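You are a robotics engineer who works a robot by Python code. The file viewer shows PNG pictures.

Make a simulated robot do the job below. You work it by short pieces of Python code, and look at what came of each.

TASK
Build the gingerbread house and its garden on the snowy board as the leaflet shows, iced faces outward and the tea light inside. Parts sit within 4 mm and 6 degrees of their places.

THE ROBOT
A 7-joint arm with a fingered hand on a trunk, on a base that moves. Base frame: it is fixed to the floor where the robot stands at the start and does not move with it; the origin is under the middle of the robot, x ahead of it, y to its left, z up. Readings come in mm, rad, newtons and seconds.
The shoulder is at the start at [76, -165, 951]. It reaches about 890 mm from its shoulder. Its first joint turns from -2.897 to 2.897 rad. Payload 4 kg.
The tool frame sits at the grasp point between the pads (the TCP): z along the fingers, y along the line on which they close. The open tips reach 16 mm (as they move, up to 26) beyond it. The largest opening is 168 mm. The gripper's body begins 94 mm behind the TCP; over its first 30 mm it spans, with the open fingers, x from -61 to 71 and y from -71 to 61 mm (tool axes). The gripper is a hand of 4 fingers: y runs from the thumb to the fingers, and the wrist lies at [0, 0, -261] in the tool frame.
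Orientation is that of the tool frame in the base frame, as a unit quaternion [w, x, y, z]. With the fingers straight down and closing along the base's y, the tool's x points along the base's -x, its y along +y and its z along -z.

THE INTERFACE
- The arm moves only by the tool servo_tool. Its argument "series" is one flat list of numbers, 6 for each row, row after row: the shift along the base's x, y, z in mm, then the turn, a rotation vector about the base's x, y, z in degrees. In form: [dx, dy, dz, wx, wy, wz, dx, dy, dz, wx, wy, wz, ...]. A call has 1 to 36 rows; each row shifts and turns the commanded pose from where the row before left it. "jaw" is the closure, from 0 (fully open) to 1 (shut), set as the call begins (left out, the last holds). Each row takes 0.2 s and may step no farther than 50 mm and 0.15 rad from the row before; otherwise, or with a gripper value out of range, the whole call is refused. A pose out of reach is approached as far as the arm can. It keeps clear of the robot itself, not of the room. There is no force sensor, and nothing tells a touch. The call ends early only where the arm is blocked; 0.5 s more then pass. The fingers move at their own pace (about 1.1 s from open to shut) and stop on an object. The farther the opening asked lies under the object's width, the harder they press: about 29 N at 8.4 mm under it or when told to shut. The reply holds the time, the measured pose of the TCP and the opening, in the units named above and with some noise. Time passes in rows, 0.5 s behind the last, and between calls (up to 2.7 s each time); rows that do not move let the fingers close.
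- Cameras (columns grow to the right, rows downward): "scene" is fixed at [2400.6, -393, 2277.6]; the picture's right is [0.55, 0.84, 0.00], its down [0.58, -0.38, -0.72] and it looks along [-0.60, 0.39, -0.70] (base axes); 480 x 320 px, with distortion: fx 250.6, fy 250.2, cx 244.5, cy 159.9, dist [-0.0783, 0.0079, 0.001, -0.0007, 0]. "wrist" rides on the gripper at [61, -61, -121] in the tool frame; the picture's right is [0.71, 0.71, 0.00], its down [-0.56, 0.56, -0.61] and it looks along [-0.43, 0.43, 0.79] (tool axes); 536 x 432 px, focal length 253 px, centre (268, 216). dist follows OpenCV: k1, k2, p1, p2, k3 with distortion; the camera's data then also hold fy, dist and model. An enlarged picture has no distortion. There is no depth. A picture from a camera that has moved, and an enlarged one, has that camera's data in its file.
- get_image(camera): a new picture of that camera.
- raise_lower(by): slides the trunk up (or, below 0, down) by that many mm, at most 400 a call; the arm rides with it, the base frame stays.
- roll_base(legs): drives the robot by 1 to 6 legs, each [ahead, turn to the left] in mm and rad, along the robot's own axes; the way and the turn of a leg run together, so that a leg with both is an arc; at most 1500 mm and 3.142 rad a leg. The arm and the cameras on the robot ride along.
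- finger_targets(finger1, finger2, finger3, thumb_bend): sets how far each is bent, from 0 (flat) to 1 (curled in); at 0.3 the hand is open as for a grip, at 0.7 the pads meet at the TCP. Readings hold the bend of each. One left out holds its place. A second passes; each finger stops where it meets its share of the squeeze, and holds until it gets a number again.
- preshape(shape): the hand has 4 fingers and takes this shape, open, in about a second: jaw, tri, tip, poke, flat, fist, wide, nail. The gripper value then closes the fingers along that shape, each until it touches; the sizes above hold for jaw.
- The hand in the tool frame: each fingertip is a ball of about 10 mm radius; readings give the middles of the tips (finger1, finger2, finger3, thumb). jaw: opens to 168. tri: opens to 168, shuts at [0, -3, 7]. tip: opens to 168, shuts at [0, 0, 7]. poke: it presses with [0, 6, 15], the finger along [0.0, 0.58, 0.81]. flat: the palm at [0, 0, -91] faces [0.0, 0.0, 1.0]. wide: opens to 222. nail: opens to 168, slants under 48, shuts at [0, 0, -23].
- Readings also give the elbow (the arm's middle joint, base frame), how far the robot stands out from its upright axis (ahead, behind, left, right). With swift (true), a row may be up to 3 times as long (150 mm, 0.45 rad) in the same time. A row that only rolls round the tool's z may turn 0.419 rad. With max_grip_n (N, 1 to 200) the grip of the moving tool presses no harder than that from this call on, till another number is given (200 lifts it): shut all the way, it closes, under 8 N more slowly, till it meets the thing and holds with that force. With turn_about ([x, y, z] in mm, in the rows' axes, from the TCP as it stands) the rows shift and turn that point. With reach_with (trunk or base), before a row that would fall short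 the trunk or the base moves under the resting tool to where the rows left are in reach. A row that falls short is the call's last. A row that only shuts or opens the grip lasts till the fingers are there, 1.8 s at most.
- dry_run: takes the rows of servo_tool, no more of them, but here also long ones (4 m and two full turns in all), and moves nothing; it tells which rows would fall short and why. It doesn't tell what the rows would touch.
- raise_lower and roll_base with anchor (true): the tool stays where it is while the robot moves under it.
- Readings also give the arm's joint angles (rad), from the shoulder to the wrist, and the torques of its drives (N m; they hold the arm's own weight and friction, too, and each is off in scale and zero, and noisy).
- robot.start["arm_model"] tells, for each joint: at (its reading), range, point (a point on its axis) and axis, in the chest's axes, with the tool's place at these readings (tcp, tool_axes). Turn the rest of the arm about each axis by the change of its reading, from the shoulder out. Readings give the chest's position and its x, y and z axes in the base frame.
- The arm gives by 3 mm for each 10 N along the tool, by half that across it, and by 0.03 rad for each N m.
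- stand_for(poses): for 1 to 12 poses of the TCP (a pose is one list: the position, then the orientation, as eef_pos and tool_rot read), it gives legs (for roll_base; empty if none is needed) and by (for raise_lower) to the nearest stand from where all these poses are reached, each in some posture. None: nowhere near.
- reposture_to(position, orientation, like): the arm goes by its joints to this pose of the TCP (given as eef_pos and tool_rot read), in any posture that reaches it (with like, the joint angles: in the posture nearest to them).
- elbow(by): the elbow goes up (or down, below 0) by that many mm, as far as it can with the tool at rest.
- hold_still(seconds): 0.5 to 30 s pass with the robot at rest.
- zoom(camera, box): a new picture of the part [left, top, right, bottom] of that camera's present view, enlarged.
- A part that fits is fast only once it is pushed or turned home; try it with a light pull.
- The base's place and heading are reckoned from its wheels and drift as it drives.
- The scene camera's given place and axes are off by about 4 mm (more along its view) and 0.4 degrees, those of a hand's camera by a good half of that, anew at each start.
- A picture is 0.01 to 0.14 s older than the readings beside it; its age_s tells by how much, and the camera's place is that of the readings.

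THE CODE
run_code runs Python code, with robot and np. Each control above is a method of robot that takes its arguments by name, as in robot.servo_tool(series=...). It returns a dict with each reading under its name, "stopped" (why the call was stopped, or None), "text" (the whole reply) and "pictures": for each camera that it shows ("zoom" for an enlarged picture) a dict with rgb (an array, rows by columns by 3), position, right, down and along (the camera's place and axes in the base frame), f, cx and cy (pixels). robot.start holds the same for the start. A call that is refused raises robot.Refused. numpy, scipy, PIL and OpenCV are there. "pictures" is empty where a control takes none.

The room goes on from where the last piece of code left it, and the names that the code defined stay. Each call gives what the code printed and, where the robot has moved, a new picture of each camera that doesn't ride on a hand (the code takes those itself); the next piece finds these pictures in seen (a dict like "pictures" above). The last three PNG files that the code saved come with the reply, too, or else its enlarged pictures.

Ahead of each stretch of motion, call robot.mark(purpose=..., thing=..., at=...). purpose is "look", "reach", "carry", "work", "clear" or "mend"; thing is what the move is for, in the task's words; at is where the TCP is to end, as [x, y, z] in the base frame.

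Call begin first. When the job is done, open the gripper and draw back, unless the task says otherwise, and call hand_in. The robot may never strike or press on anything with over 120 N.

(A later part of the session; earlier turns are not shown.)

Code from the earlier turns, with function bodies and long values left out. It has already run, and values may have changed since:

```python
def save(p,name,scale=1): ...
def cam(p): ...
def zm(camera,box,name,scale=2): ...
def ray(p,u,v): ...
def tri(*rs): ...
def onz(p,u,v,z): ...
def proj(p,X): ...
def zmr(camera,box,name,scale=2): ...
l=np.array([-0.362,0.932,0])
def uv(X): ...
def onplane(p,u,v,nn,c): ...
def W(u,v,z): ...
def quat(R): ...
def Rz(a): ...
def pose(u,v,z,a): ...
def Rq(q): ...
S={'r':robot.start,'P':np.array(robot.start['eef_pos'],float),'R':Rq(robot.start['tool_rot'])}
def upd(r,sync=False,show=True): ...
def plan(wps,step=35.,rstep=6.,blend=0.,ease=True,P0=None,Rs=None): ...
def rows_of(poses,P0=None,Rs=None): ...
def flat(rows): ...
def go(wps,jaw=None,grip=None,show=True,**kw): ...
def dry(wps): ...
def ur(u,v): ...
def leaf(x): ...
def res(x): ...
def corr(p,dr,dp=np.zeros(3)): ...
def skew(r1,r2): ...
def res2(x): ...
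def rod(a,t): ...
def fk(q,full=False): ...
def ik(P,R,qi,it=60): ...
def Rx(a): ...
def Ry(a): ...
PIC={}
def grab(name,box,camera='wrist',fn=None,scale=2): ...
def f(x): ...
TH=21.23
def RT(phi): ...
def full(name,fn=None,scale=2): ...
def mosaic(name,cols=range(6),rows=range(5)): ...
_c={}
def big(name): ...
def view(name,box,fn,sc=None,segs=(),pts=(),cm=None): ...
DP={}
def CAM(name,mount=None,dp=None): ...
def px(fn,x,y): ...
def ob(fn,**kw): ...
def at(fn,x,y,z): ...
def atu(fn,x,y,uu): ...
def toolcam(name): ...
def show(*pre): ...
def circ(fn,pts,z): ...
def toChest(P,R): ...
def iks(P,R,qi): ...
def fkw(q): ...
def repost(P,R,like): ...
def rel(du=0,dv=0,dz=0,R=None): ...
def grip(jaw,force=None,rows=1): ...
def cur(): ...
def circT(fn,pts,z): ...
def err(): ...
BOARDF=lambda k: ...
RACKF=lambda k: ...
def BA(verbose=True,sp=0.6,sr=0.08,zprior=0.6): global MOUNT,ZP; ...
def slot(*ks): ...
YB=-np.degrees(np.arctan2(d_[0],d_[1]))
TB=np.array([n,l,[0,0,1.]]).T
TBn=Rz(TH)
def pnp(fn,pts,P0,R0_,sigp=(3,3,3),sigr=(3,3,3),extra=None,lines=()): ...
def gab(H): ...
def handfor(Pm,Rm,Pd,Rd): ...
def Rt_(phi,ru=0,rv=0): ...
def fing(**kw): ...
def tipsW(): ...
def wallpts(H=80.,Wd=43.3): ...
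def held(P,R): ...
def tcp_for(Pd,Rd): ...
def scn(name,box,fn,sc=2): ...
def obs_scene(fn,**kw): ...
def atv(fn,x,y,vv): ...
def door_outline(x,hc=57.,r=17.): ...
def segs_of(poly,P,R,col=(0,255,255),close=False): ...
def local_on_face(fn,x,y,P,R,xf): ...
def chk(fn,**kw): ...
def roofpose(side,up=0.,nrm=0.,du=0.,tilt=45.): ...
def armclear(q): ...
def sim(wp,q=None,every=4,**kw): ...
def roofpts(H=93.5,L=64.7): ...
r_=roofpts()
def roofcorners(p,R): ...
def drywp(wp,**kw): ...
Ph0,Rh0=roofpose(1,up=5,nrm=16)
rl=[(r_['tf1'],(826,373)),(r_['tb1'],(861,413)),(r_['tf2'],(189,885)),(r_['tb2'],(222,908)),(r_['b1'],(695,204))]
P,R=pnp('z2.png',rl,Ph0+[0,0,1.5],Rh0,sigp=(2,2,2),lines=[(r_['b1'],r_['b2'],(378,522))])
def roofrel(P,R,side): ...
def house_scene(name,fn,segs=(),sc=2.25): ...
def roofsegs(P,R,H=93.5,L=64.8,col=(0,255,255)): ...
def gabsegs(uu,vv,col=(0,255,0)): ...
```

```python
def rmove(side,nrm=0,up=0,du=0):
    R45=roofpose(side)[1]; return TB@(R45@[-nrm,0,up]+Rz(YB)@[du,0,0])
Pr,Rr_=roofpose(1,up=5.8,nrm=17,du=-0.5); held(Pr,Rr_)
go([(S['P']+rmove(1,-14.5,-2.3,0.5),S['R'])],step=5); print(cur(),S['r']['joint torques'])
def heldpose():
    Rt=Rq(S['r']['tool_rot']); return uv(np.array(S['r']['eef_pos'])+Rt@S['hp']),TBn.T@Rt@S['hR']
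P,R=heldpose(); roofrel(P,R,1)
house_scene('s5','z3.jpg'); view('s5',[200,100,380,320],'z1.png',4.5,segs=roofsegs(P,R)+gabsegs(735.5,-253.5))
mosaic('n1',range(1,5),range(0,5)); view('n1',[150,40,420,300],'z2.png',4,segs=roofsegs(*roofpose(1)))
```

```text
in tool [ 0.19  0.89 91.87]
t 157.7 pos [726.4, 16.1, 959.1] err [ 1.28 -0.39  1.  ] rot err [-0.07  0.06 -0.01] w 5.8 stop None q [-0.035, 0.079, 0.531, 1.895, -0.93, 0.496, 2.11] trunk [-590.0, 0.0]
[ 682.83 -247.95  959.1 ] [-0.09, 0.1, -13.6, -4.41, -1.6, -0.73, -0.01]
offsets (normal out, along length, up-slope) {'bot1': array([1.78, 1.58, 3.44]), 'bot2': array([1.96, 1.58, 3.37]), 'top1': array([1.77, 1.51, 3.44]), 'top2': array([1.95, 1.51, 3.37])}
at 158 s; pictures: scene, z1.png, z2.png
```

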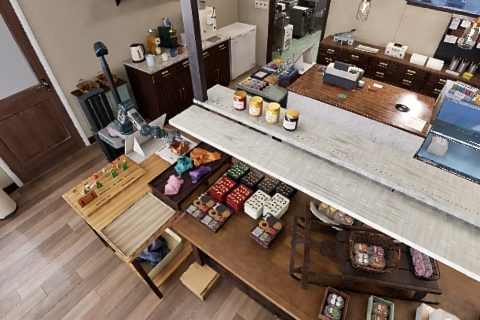

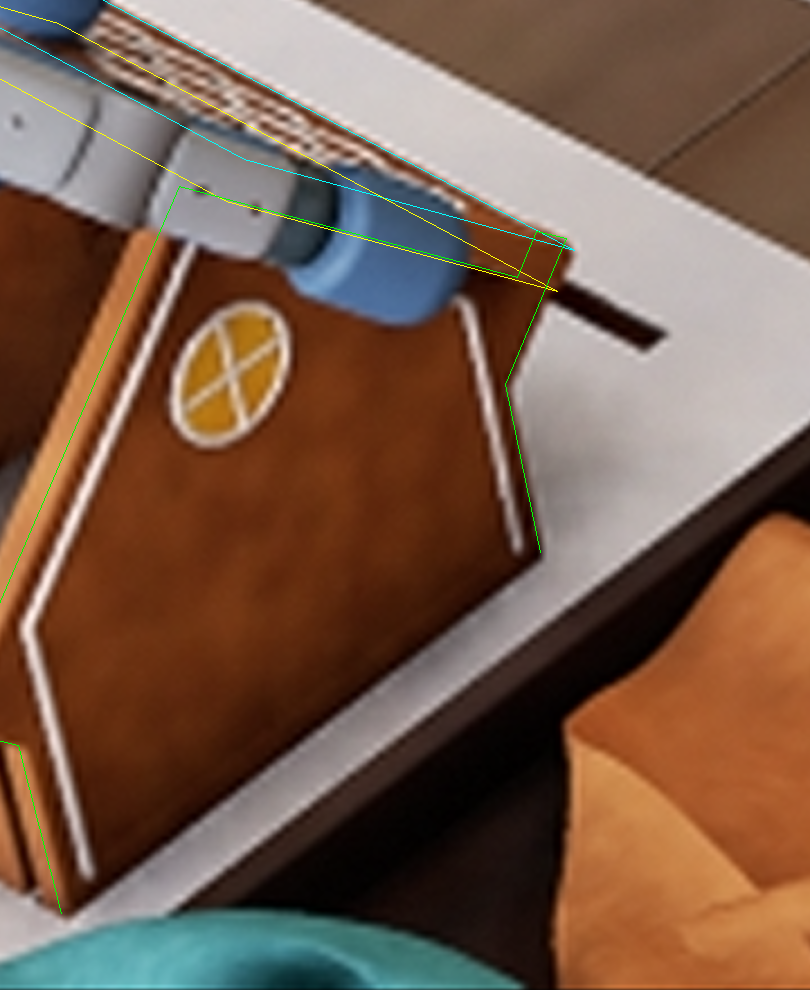

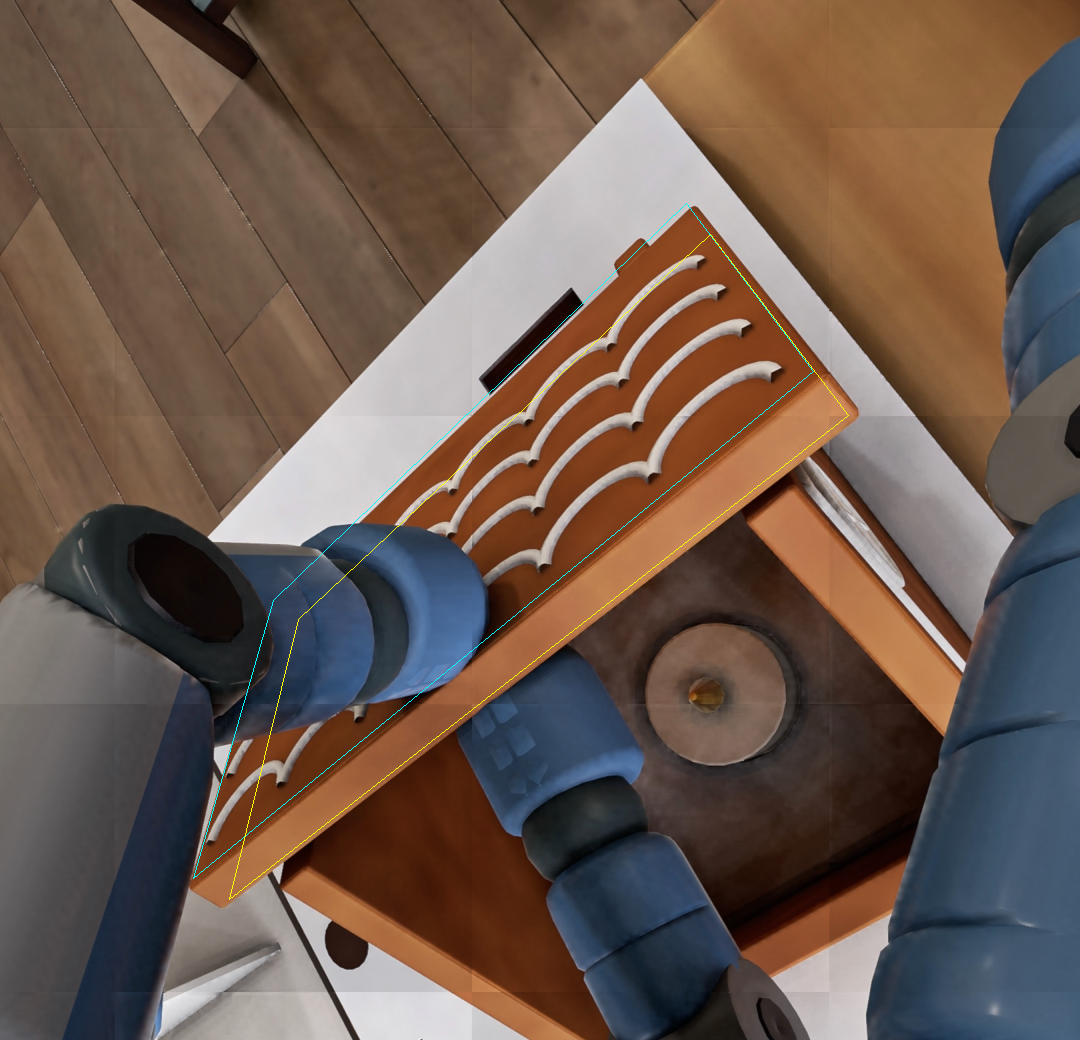

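```python
ba=(at('z2.png',793,477,953.5)+at('z2.png',745,514,953.5))/2; fa=(at('z2.png',307,869,953.5)+at('z2.png',281,888,953.5))/2; print(ba,fa,(ba+fa)/2)
Pp,Rp=pnp('z2.png',rl[:4],P,R,sigp=(2,2,2),sigr=(0.3,1,1)); print('top centre',Pp+Rp@[4,0,93.5])
du=((ba+fa)/2)[0]-(Pp+Rp@[4,0,93.5])[0]; print(du)
go([(S['P']+rmove(1,-0.8,-1.5,du),S['R']),(S['P']+rmove(1,-1.6,-3.3,du),S['R'])],step=1.5,ease=False); print(cur(),S['r']['joint torques'])
P,R=heldpose(); roofrel(P,R,1)
mosaic('n2',range(1,5),range(0,5)); view('n2',[150,40,420,300],'z2.png',4,segs=roofsegs(*roofpose(1)))
```

```text
[ 732.48 -253.97  953.5 ] [ 632.19 -255.17  953.5 ] [ 682.34 -254.57  953.5 ]
pose [ 682.65 -184.02  892.5 ] rot [0.05 0.56 0.04] res [-0.02 -0.66  0.01  0.76 -0.44  0.14  0.54 -0.17]
top centre [ 682.5  -253.02  955.73]
-0.1627436739464656
t 158.5 pos [724.8, 17.3, 957.1] err [ 0.26 -0.25  2.47] rot err [-0.19 -0.07 -0.06] w 5.8 stop None q [-0.038, 0.079, 0.536, 1.897, -0.927, 0.49, 2.105] trunk [-590.0, 0.0]
[ 681.78 -246.25  957.1 ] [-0.23, -0.18, -13.43, -4.26, -1.59, -0.75, 0.03]
offsets (normal out, along length, up-slope) {'bot1': array([1.3 , 0.66, 0.93]), 'bot2': array([1.46, 0.66, 0.7 ]), 'top1': array([1.56, 0.44, 0.93]), 'top2': array([1.72, 0.44, 0.7 ])}
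at 159 s; pictures: scene, z2.png
```

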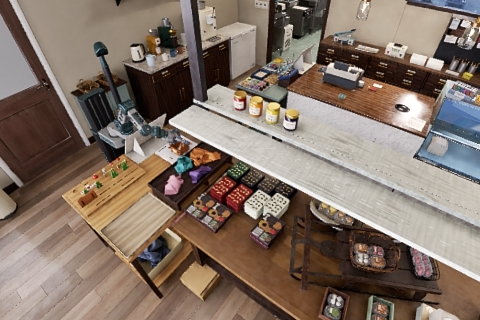

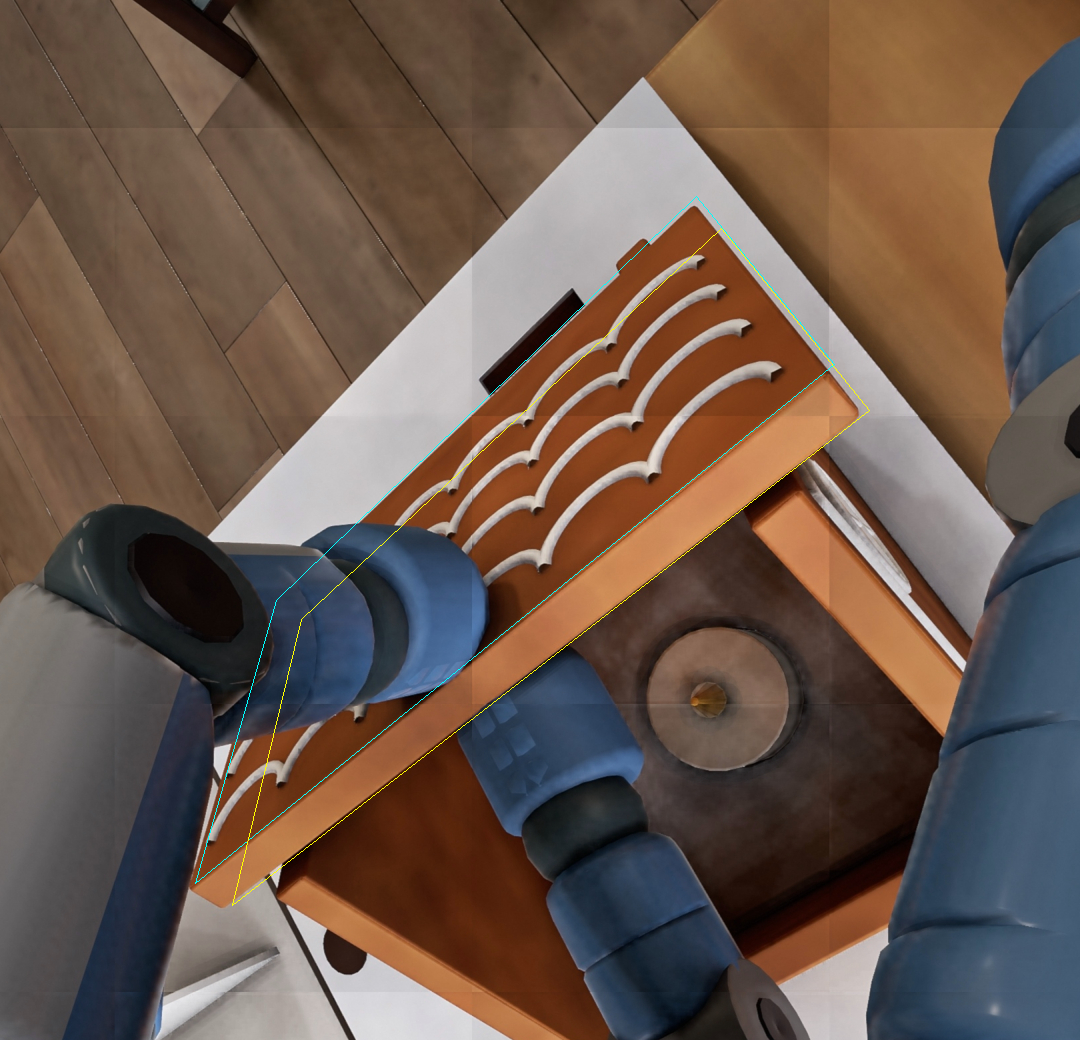

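```python
robot.mark(purpose='clear',thing='left roof plate',at=[float(x) for x in W(681,-300,1020)])
grip(0.85)
mosaic('n3',range(1,5),range(0,5)); view('n3',[150,40,420,300],'z2.png',4)
house_scene('s6','z3.jpg'); view('s6',[200,100,380,320],'z1.png',4.5,segs=roofsegs(*roofpose(1))+gabsegs(735.5,-253.5))
```

```text
t 159.9 pos [724.8, 17.5, 956.9] err [ 0.26 -0.05  2.27] rot err [-0.04 -0.09  0.05] w 26.5 stop None q [-0.038, 0.079, 0.538, 1.897, -0.927, 0.489, 2.105] trunk [-590.0, 0.0]
   tips [[122.2, 0.0, -11.3], [0.1, 22.8, 6.3], [-122.9, 0.2, -10.8], [-0.5, -21.9, 6.7]] [0.07, 0.64, 0.06, 0.64]
at 160 s; pictures: scene, z2.png, z1.png
```

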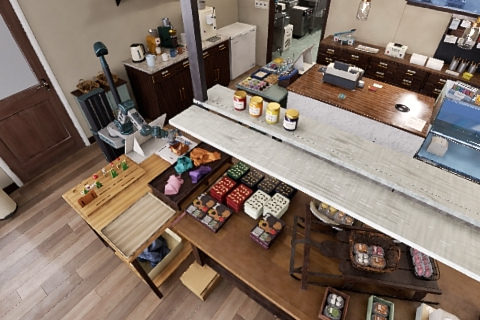

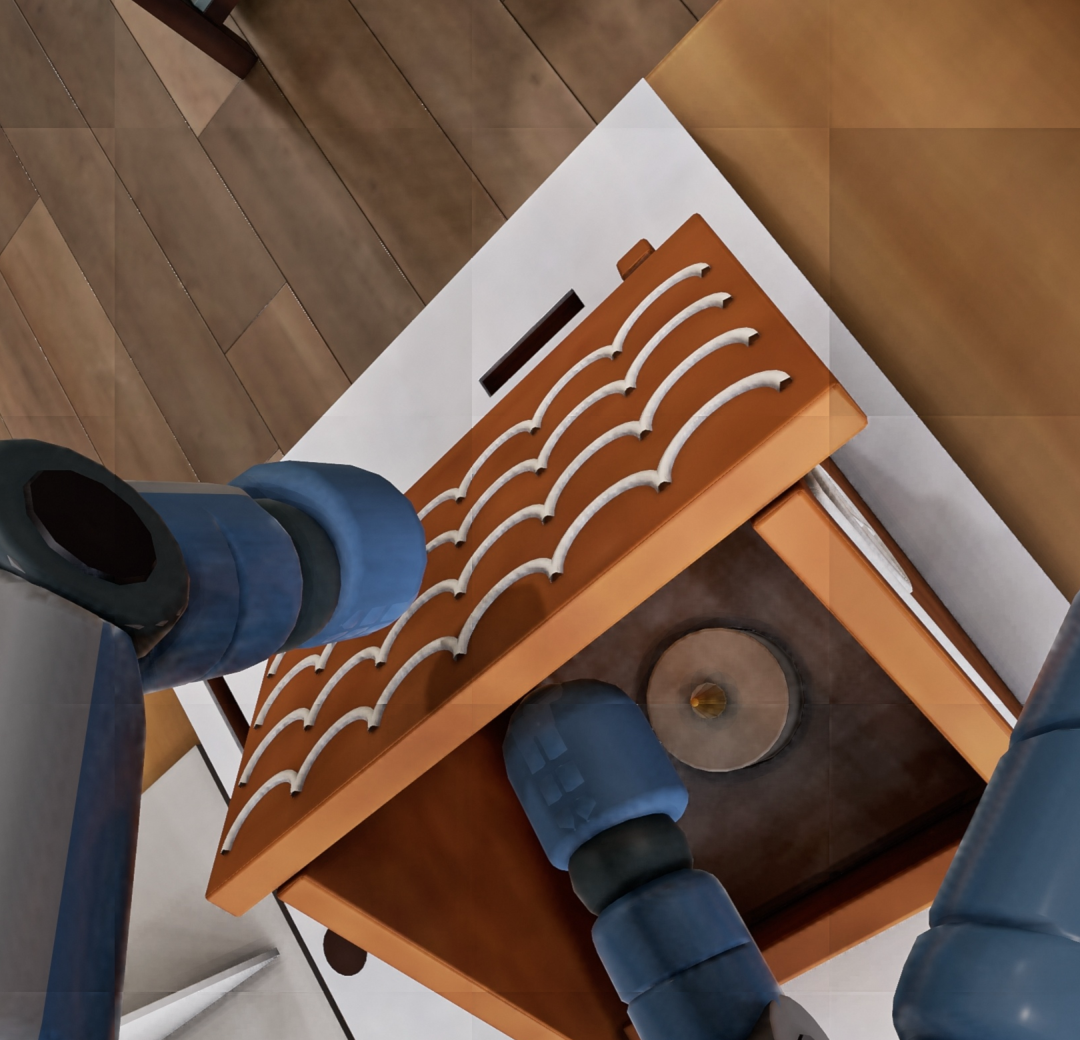

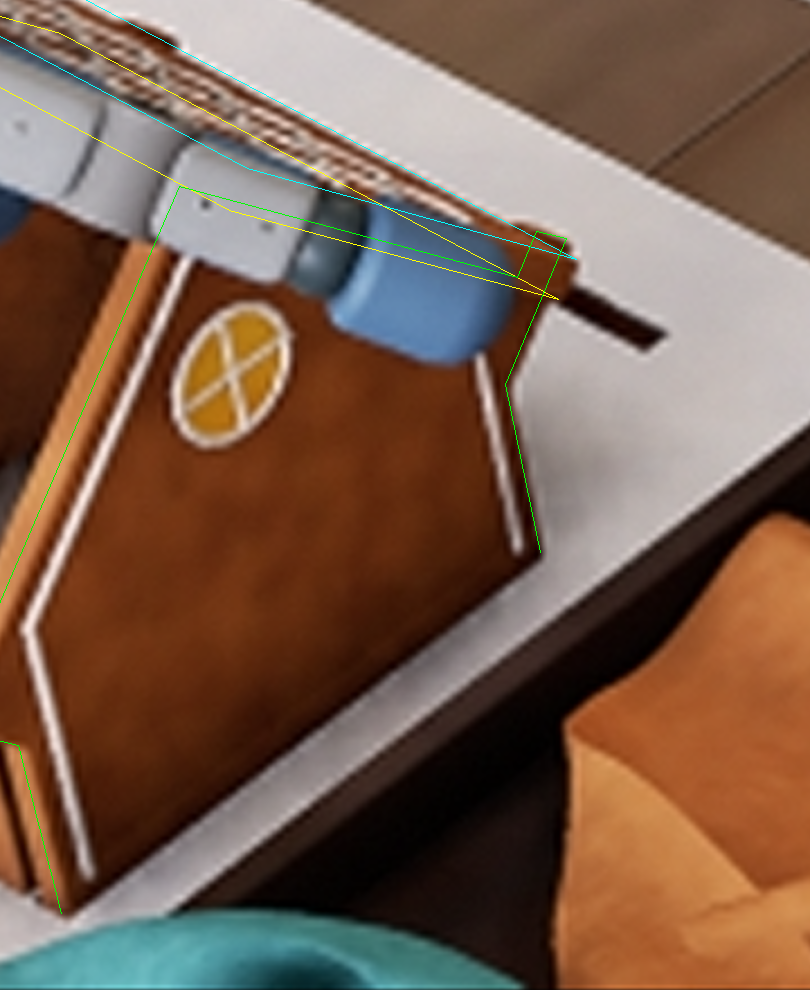

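```python
ba=(at('z2.png',803,481,953.5)+at('z2.png',753,520,953.5))/2; fa=(at('z2.png',303,874,953.5)+at('z2.png',276,893,953.5))/2; print(ba,fa,(ba+fa)/2)
P0,R0r=roofpose(1)
Pp,Rp=pnp('z2.png',[(r_['tf1'],(834,381)),(r_['tb1'],(869,421)),(r_['tf2'],(205,896)),(r_['tb2'],(238,918))],P0,R0r,sigp=(2,2,2),sigr=(0.3,1,1)); print('top centre',Pp+Rp@[4,0,93.5])
Rr2=Rt_(-180.2,rv=-25); Pg=W(536.5,-1042,882.3)-7*Rr2[:,2]; print(uv(Pg))
ax_=-S['R'][:,2]
wp=[(S['P']+30*ax_,S['R'],12),(S['P']+55*ax_+[0,0,25],Rt_(-180,ru=40),25),(W(670,-420,1020),Rt_(-180,ru=15,rv=-12)),(W(620,-720,1020),Rt_(-180,rv=-18)),(Pg+[0,0,105]+30*l,Rr2),(Pg+[0,0,55],Rr2,25)]
drywp(wp,step=45,rstep=8,blend=0.5); q=sim(wp,step=45,rstep=8,blend=0.5)
print(iks(Pg,Rr2,q))
hp=Rr2.T@(W(536.5,-1042,808.8)-Pg); hR=Rr2.T@TBn@Rz(-0.2)
for up,nrm in ((0,0),(4,16),(4,30)):
    Pd_,Rd_=roofpose(-1,up=up,nrm=nrm); Rt=TBn@Rd_@hR.T; Pt=TB@Pd_-Rt@hp; print(uv(Pt),TBn.T@Rt[:,2],iks(Pt,Rt,[-0.3,-0.3,0.7,1.3,0.7,1.2,0]))
```

```text
[ 731.01 -254.01  953.5 ] [ 630.62 -254.04  953.5 ] [ 680.82 -254.02  953.5 ]
pose [ 680.27 -183.94  888.44] rot [0.09 0.18 0.61] res [-0.06 -0.53  0.05  0.61 -0.44  0.09  0.49 -0.13]
top centre [ 680.47 -252.98  951.62]
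[  533.36 -1041.65   888.64]
26 rows
every row is in reach
0 [ 681.6  -248.24  956.94] [-0.03  0.08  0.54  1.9  -0.93  0.49  2.1 ] 0.0 leaflet 136
4 [ 680.89 -284.28 1006.53] [ 0.    0.09  0.4   1.85 -0.98  0.67  2.21] 0.0 leaflet 142
8 [ 668.17 -424.87 1019.9 ] [ 0.05  0.08 -0.    2.08 -0.46  0.84  1.81] 0.0 leaflet 147
12 [ 639.92 -598.99 1020.  ] [ 0.3   0.14 -0.12  2.18 -0.32  0.85  1.4 ] 0.0 leaflet 154
16 [ 604.13 -772.67 1015.22] [ 0.59  0.22 -0.01  2.1  -0.34  0.78  1.05] 0.0 leaflet 174
20 [ 553.83 -942.54  999.88] [ 0.88  0.28  0.33  1.76 -0.55  0.8   0.87] 0.0 leaflet 210
24 [  533.36 -1038.15   949.49] [ 1.01  0.26  0.67  1.42 -0.62  0.81  0.82] 0.0 leaflet 229
end [  533.36 -1041.65   943.64] [ 1.01  0.26  0.69  1.4  -0.62  0.8   0.82] 0.0 229
(array([ 0.98,  0.29,  0.79,  1.45, -0.55,  0.69,  0.71]), np.float64(0.00042842410482567766))
[ 680.91 -268.96  948.28] [-0.01 -0.34 -0.94] (array([-0.36, -0.34,  0.7 ,  1.36,  0.82,  1.21, -0.04]), np.float64(6.711474074483609e-06))
[ 680.82 -277.44  962.42] [-0.01 -0.34 -0.94] (array([-0.37, -0.32,  0.67,  1.35,  0.88,  1.23, -0.11]), np.float64(1.5058839503657633e-05))
[ 680.71 -287.34  972.32] [-0.01 -0.34 -0.94] (array([-0.36, -0.32,  0.65,  1.37,  0.91,  1.24, -0.16]), np.float64(1.9619608964614754e-05))
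at 160 s; pictures: scene
```

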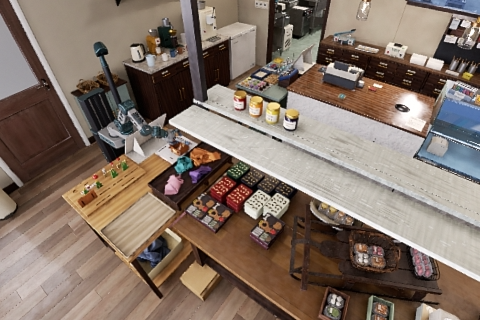

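```python
go(wp[:2],step=25,rstep=8)
robot.mark(purpose='reach',thing='right roof plate',at=[float(x) for x in Pg])
go(wp[2:],step=45,rstep=8,blend=0.5,jaw=0.08); print(cur()); print(tipsW())
mosaic('o0'); view('o0',[0,0,536,432],'z1.png',2); view('o0',[130,20,430,300],'z2.png',3.4)
```

```text
t 161.6 pos [739.0, -18.9, 1019.3] err [ 0.76 -0.05  0.78] rot err [-0.18 -0.02 -0.39] w 26.0 stop None q [0.002, 0.093, 0.384, 1.803, -1.009, 0.714, 2.276] trunk [-590.0, 0.0]
t 166.4 pos [876.0, -778.0, 944.8] err [1.54 0.   1.16] rot err [0.16 0.11 0.14] w 154.4 stop None q [1.002, 0.269, 0.695, 1.391, -0.625, 0.812, 0.827] trunk [-590.0, 0.0]
[  534.8  -1042.21   944.8 ]
[[  642.22 -1042.99  1007.82]
 [  537.88 -1127.47   938.58]
 [  417.07 -1042.13   903.68]
 [  538.25  -955.29   938.41]]
at 166 s; pictures: scene, z1.png, z2.png
```

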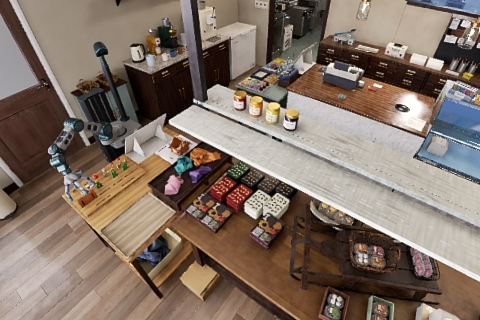

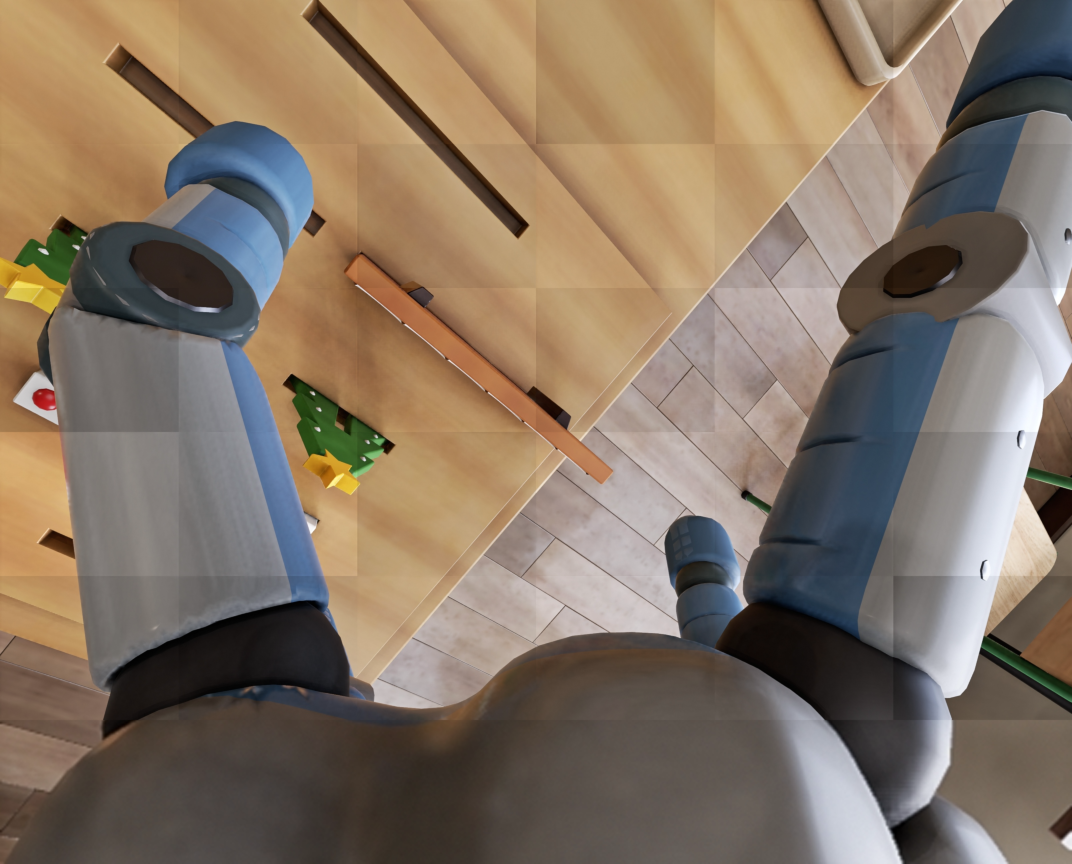

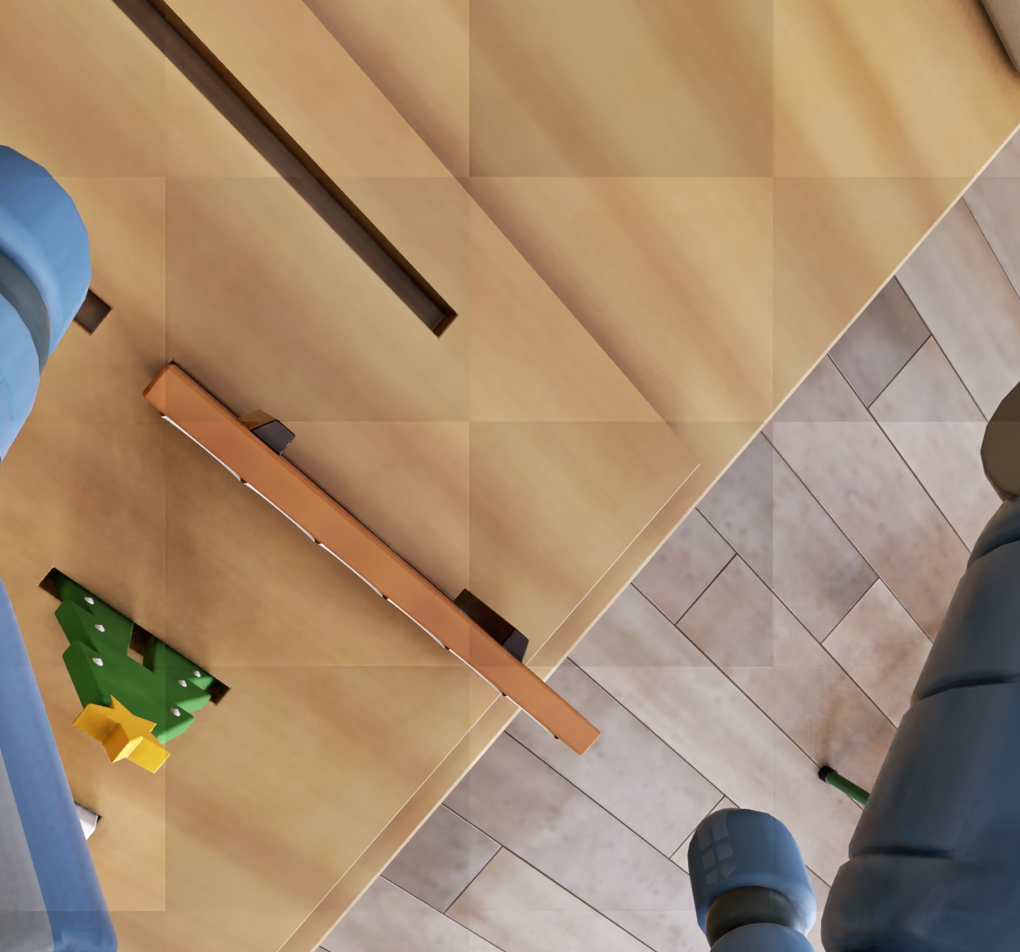

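```python
import inspect,time
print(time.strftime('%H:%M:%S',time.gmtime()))
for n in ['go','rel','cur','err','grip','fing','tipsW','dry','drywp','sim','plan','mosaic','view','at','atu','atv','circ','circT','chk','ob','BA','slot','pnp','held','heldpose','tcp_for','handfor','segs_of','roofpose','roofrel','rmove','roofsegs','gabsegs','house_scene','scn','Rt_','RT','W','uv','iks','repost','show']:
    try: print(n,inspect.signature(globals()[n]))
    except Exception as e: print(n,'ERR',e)
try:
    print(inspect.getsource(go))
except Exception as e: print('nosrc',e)
for p in [(142,394),(170,362),(582,755),(601,735)]:
    print(p, at('z2.png',*p,902.3))
print(type(S), [k for k in (S.keys() if isinstance(S,dict) else S.__dict__)])
```

```text
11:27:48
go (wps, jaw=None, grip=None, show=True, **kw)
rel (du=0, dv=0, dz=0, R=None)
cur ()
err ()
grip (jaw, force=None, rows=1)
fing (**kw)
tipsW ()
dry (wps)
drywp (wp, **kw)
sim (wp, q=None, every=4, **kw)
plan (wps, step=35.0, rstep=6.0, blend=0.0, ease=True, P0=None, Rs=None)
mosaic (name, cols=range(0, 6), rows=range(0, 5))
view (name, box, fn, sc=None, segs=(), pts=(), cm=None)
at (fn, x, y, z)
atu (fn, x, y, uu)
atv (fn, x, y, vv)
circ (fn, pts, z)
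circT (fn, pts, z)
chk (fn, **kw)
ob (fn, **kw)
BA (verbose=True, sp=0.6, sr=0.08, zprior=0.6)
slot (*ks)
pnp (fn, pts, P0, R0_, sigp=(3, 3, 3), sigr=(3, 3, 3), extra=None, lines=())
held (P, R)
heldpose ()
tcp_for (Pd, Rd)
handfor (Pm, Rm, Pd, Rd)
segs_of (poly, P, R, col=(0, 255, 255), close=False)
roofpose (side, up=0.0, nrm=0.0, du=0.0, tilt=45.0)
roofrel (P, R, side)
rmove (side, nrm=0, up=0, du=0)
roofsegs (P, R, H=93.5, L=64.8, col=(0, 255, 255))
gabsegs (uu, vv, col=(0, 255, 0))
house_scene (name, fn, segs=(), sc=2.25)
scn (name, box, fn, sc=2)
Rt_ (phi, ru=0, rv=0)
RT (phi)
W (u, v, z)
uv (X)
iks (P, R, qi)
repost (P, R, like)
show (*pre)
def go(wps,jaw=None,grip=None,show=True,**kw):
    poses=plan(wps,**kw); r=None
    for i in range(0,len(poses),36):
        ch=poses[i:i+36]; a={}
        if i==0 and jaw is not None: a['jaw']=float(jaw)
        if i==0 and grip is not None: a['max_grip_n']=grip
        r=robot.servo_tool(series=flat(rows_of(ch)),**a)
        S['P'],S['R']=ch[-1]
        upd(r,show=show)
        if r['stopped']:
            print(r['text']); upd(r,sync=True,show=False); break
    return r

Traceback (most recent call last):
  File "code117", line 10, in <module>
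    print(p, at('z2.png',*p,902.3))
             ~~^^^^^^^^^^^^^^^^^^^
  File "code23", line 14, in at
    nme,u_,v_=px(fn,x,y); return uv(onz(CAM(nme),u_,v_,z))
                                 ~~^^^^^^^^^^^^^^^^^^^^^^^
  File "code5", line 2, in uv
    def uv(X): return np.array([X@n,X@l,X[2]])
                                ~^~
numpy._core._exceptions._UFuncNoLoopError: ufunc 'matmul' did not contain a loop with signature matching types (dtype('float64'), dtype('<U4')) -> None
at 166 s; pictures: none, as the robot has not moved
```

View /tmp/z2.png

```text
The path /tmp/z2.png does not exist. Please provide a valid path.
```

```python
import os
print(l,TH, os.getcwd())
n=np.array([l[1],-l[0],0.]); print(n)
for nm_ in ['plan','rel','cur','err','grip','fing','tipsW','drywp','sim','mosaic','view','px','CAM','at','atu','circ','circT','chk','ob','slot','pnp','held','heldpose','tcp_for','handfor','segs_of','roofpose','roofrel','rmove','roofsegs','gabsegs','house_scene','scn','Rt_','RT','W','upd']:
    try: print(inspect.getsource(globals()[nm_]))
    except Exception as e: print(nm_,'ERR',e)
```

```text
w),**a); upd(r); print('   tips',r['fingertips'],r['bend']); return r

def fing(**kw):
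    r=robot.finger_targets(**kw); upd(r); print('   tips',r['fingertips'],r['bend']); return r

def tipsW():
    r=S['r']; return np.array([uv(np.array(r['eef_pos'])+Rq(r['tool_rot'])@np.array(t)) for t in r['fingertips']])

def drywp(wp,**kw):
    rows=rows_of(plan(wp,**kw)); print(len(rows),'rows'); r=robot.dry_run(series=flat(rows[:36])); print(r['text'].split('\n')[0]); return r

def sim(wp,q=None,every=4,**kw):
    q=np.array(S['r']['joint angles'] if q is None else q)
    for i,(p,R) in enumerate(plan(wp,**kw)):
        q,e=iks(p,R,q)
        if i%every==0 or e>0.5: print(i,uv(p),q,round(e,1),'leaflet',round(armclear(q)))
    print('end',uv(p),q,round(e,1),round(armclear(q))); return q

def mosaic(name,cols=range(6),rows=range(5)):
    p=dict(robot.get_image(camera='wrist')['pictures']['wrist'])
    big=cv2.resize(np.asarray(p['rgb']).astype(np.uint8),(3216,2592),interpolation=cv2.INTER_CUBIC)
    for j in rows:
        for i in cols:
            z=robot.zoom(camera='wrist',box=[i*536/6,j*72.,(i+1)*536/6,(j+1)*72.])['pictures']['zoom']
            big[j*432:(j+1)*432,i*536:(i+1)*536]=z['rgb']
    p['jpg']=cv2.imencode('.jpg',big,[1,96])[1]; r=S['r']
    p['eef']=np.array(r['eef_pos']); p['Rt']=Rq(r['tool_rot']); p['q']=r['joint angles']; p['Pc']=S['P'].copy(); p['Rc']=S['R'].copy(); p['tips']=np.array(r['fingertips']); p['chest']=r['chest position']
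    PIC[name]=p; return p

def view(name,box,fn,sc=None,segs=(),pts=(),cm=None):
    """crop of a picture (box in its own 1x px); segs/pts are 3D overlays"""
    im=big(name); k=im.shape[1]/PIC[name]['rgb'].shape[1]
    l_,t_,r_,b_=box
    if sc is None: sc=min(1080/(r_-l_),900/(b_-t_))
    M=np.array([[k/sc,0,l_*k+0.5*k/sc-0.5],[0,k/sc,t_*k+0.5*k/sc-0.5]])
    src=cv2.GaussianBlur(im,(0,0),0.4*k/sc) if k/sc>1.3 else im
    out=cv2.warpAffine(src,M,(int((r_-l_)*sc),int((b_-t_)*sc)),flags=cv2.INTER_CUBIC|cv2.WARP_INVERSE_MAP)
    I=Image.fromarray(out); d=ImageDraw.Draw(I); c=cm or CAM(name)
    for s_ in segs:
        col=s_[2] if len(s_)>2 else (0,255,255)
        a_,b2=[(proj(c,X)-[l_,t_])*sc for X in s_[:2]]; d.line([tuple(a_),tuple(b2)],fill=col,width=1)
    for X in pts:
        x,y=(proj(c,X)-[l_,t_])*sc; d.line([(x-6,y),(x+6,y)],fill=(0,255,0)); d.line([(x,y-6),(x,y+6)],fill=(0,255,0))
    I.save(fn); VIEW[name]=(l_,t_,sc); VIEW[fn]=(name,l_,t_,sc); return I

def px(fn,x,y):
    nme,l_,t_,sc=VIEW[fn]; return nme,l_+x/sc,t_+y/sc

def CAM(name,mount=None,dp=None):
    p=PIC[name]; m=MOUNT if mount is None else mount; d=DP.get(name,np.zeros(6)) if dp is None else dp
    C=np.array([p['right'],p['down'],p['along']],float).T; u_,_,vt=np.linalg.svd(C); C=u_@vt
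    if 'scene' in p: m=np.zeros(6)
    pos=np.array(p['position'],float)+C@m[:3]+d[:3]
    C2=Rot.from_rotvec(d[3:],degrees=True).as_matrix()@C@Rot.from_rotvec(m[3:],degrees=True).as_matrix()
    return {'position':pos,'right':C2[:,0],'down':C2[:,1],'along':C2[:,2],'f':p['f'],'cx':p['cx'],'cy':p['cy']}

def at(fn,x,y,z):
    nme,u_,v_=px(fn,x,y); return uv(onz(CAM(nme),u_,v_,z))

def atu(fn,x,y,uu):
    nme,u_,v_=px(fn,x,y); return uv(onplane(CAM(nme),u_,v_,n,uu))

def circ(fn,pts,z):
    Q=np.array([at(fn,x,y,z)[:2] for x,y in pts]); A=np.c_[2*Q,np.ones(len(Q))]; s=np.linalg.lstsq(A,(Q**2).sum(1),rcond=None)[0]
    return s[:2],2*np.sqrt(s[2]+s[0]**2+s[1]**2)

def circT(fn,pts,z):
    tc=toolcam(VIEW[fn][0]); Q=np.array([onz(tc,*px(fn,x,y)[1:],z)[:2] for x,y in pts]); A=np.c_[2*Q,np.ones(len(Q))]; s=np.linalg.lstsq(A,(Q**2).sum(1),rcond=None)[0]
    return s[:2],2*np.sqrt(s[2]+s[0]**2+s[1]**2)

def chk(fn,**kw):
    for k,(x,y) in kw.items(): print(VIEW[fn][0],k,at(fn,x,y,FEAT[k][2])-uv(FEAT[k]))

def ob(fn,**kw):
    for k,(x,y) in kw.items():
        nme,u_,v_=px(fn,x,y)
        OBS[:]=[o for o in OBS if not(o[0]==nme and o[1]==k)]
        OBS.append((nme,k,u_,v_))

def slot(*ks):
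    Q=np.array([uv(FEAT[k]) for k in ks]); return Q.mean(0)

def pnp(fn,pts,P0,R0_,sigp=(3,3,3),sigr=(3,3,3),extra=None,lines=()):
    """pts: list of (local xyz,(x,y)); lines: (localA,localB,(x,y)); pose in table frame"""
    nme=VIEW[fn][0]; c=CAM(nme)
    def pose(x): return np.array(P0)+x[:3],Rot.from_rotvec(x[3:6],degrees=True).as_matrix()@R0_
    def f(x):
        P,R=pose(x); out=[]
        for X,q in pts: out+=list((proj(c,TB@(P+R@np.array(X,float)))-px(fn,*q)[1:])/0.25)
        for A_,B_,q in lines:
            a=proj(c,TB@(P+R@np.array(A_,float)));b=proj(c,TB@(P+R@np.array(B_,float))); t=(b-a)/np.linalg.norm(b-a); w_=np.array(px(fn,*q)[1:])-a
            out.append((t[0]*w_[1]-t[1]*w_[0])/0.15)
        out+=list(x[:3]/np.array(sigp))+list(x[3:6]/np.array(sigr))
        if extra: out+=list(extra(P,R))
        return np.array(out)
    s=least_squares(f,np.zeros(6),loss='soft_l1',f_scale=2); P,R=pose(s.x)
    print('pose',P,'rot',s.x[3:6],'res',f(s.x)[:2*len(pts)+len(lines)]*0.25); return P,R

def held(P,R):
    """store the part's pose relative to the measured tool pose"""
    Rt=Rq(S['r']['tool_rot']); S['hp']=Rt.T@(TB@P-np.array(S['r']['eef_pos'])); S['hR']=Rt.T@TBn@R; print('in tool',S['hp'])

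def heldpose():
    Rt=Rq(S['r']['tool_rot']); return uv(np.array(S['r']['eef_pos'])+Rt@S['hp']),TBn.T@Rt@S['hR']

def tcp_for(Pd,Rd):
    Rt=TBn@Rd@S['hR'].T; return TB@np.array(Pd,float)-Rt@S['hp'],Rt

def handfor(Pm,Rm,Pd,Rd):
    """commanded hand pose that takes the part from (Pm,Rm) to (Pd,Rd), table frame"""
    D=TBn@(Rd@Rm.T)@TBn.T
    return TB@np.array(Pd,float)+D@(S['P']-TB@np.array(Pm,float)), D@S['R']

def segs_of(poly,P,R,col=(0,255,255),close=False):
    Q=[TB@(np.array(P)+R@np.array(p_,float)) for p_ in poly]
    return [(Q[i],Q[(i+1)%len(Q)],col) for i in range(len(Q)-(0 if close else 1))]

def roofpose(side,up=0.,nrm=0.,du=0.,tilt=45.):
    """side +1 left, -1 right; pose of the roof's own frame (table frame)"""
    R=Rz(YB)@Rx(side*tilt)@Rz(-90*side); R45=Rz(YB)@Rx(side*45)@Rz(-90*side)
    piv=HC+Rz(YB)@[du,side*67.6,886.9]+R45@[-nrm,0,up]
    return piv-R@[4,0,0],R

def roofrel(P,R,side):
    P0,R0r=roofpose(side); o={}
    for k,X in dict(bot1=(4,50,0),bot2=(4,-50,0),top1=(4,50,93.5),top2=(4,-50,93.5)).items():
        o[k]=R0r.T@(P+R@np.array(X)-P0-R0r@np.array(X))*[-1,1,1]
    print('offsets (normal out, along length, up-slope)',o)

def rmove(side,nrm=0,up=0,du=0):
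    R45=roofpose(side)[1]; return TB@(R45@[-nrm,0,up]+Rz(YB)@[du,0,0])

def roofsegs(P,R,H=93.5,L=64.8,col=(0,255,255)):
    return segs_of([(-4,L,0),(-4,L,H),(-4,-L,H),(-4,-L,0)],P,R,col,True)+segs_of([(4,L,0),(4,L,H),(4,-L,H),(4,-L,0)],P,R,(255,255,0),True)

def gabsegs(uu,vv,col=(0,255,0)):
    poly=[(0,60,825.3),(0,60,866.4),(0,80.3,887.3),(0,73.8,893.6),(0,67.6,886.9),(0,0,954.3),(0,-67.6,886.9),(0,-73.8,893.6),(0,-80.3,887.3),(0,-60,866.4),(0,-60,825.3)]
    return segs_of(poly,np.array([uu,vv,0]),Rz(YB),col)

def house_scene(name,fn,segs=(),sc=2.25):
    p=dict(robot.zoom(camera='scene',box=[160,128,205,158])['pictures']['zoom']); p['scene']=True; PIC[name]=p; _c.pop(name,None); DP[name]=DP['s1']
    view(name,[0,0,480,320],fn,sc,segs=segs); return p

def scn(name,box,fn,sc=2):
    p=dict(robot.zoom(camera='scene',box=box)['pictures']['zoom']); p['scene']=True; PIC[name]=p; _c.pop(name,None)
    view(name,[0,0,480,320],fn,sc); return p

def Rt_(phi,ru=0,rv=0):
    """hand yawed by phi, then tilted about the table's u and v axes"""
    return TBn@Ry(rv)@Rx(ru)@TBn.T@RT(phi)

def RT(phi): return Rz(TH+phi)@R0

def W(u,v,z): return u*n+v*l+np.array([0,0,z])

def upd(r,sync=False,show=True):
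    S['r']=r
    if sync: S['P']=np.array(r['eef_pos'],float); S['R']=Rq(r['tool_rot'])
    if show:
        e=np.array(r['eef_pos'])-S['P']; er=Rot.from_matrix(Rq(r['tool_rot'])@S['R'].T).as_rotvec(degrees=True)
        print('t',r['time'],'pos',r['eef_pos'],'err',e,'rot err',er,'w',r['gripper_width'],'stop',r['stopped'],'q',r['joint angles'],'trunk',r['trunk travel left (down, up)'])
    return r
at 166 s; pictures: none, as the robot has not moved
```

```python
print(os.getcwd())
for p in [(142,394),(170,362),(582,755),(601,735)]:
    print(p, at('z2.png',*p,902.3))
for p in [(37,585),(53,566),(231,688),(217,705)]: print('tt',at('z2.png',*p,820.4))
view('o0',[130,20,430,300],'z2.png',3.4)
```

```text
/workdir/runs/start0
(142, 394) [ 531.24 -976.8   902.3 ]
(170, 362) [ 539.15 -977.16  902.3 ]
(582, 755) [  529.34 -1104.55   902.3 ]
(601, 735) [  536.23 -1105.     902.3 ]
tt [ 466.6  -984.65  820.4 ]
tt [ 473.64 -984.84  820.4 ]
tt [  472.7  -1045.79   820.4 ]
tt [  465.76 -1045.76   820.4 ]
at 166 s; pictures: z2.png
```

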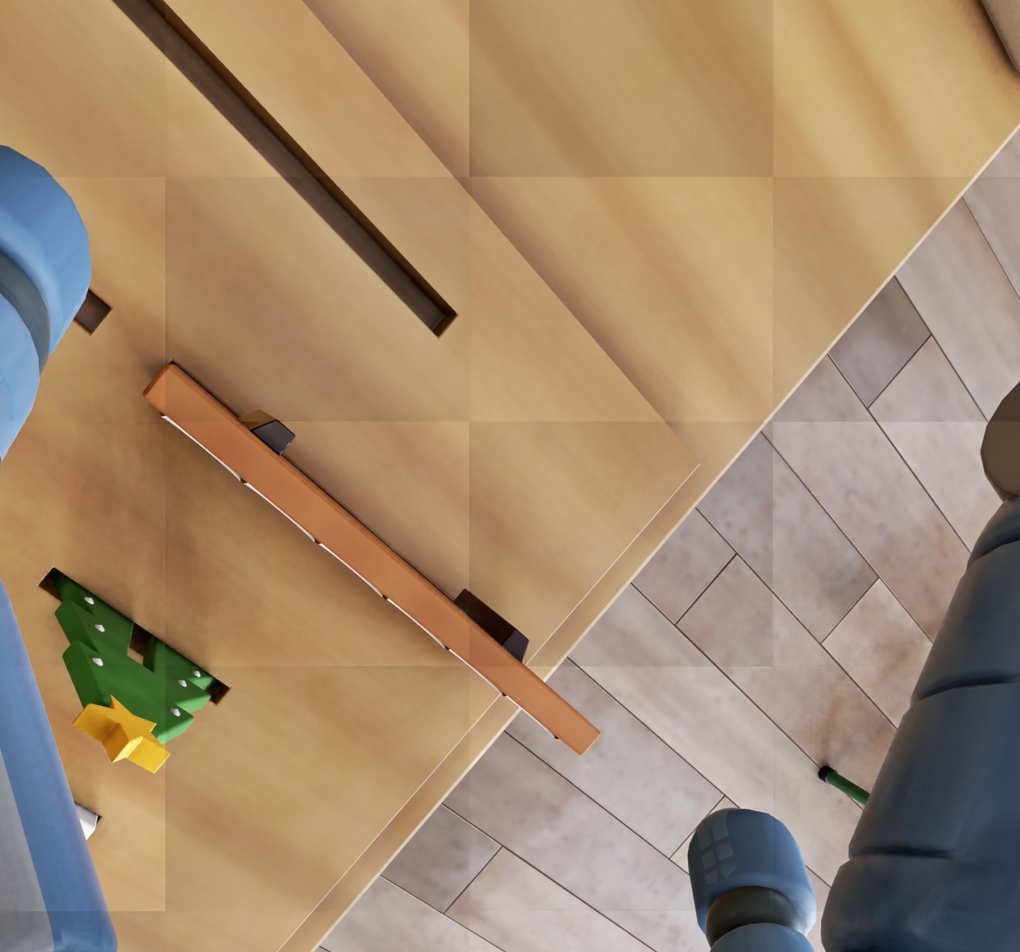

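```python
for z_ in (902.3,901,900):
    Q=np.array([at('z2.png',*p,z_) for p in [(142,394),(170,362),(582,755),(601,735)]])
    a_=Q[:2].mean(0);b_=Q[2:].mean(0); print(z_,a_,b_,(a_+b_)/2,np.linalg.norm(a_-b_))
print(uv(CAM('o0')['position']))
print(tipsW()); print(uv(S['P']),cur(),Pg, S['r']['joint angles'])
print(S.get('hp'),S.get('hR'))
```

```text
902.3 [ 535.19 -976.98  902.3 ] [  532.79 -1104.78   902.3 ] [  533.99 -1040.88   902.3 ] 127.82328625910738
901 [ 535.15 -976.96  901.  ] [  532.73 -1105.69   901.  ] [  533.94 -1041.32   901.  ] 128.75480685951774
900 [ 535.12 -976.95  900.  ] [  532.69 -1106.39   900.  ] [  533.9  -1041.67   900.  ] 129.47136116752574
[ 540.69 -979.32 1080.69]
[[  642.22 -1042.99  1007.82]
 [  537.88 -1127.47   938.58]
 [  417.07 -1042.13   903.68]
 [  538.25  -955.29   938.41]]
[  533.36 -1041.65   943.64] [  534.8  -1042.21   944.8 ] [ 874.46 -778.    888.64] [1.002, 0.269, 0.695, 1.391, -0.625, 0.812, 0.827]
[ 0.19  0.89 91.87] [[-0.  1. -0.]
 [ 1.  0.  0.]
 [ 0. -0. -1.]]
at 166 s; pictures: none, as the robot has not moved
```

```python
Rr2=Rt_(-181.0,rv=-25)
Pg=W(530.2,-1041.4,887.6)
robot.mark(purpose='reach',thing='right roof plate',at=Pg.round().tolist())
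go([(Pg,Rr2,20)])
print(cur()); print(tipsW())
mosaic('o1'); view('o1',[0,0,536,360],'z1.png',2.0)
```

```text
t 167.9 pos [871.3, -777.3, 889.1] err [0.17 1.35 1.5 ] rot err [-0.14  0.04 -0.33] w 154.4 stop None q [0.984, 0.288, 0.773, 1.468, -0.541, 0.677, 0.723] trunk [-590.0, 0.0]
[  530.67 -1039.85   889.1 ]
[[  638.11 -1042.9    952.03]
 [  531.98 -1125.16   882.83]
 [  412.94 -1037.3    848.08]
 [  535.92  -953.03   882.75]]
at 168 s; pictures: scene, z1.png
```

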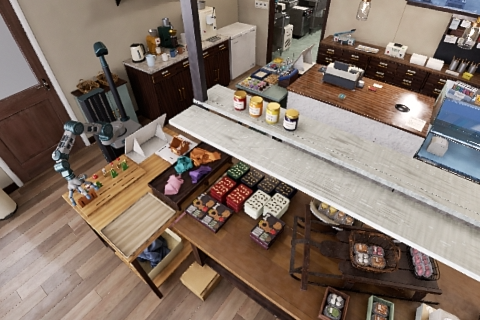

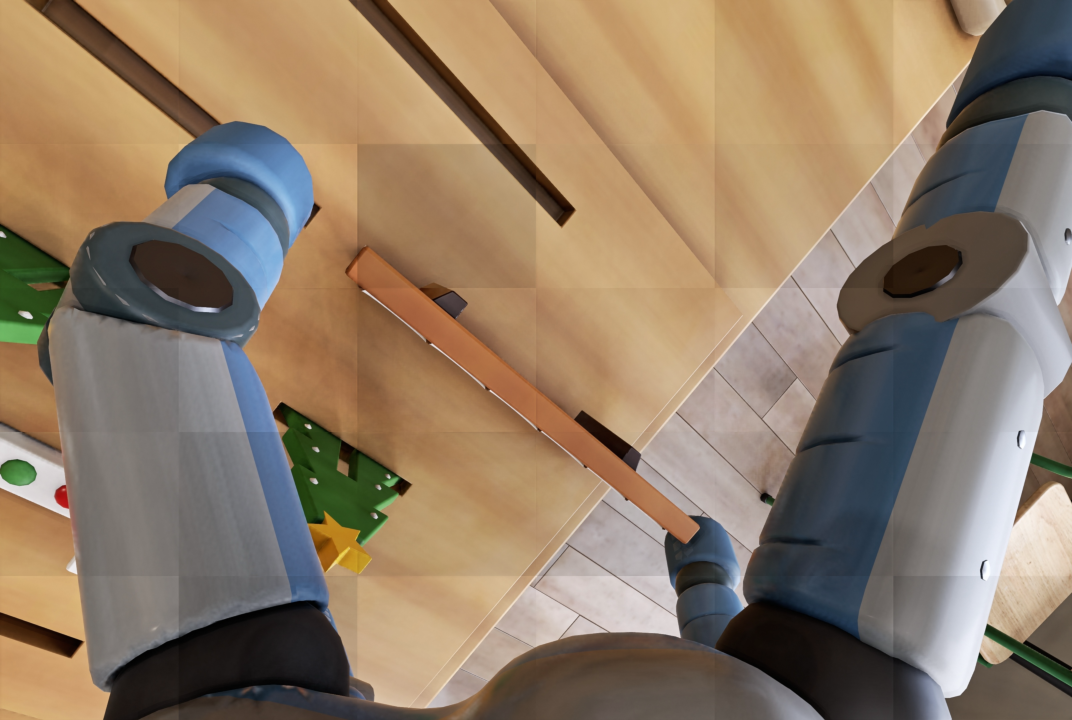

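```python
T_=tipsW()
view('o1',[80,40,400,320],'z2.png',3.2,pts=[TB@t for t in T_]+[TB@(T_[1]*0.877+T_[3]*0.123),TB@(T_[3]*0.877+T_[1]*0.123)])
for p in [(346,271),(365,247),(685,544),(701,526)]: print(at('z1.png',*p,900.3))
```

```text
[ 531.36 -977.73  900.3 ]
[ 538.17 -977.85  900.3 ]
[  528.77 -1108.11   900.3 ]
[  536.79 -1108.35   900.3 ]
at 168 s; pictures: z2.png
```

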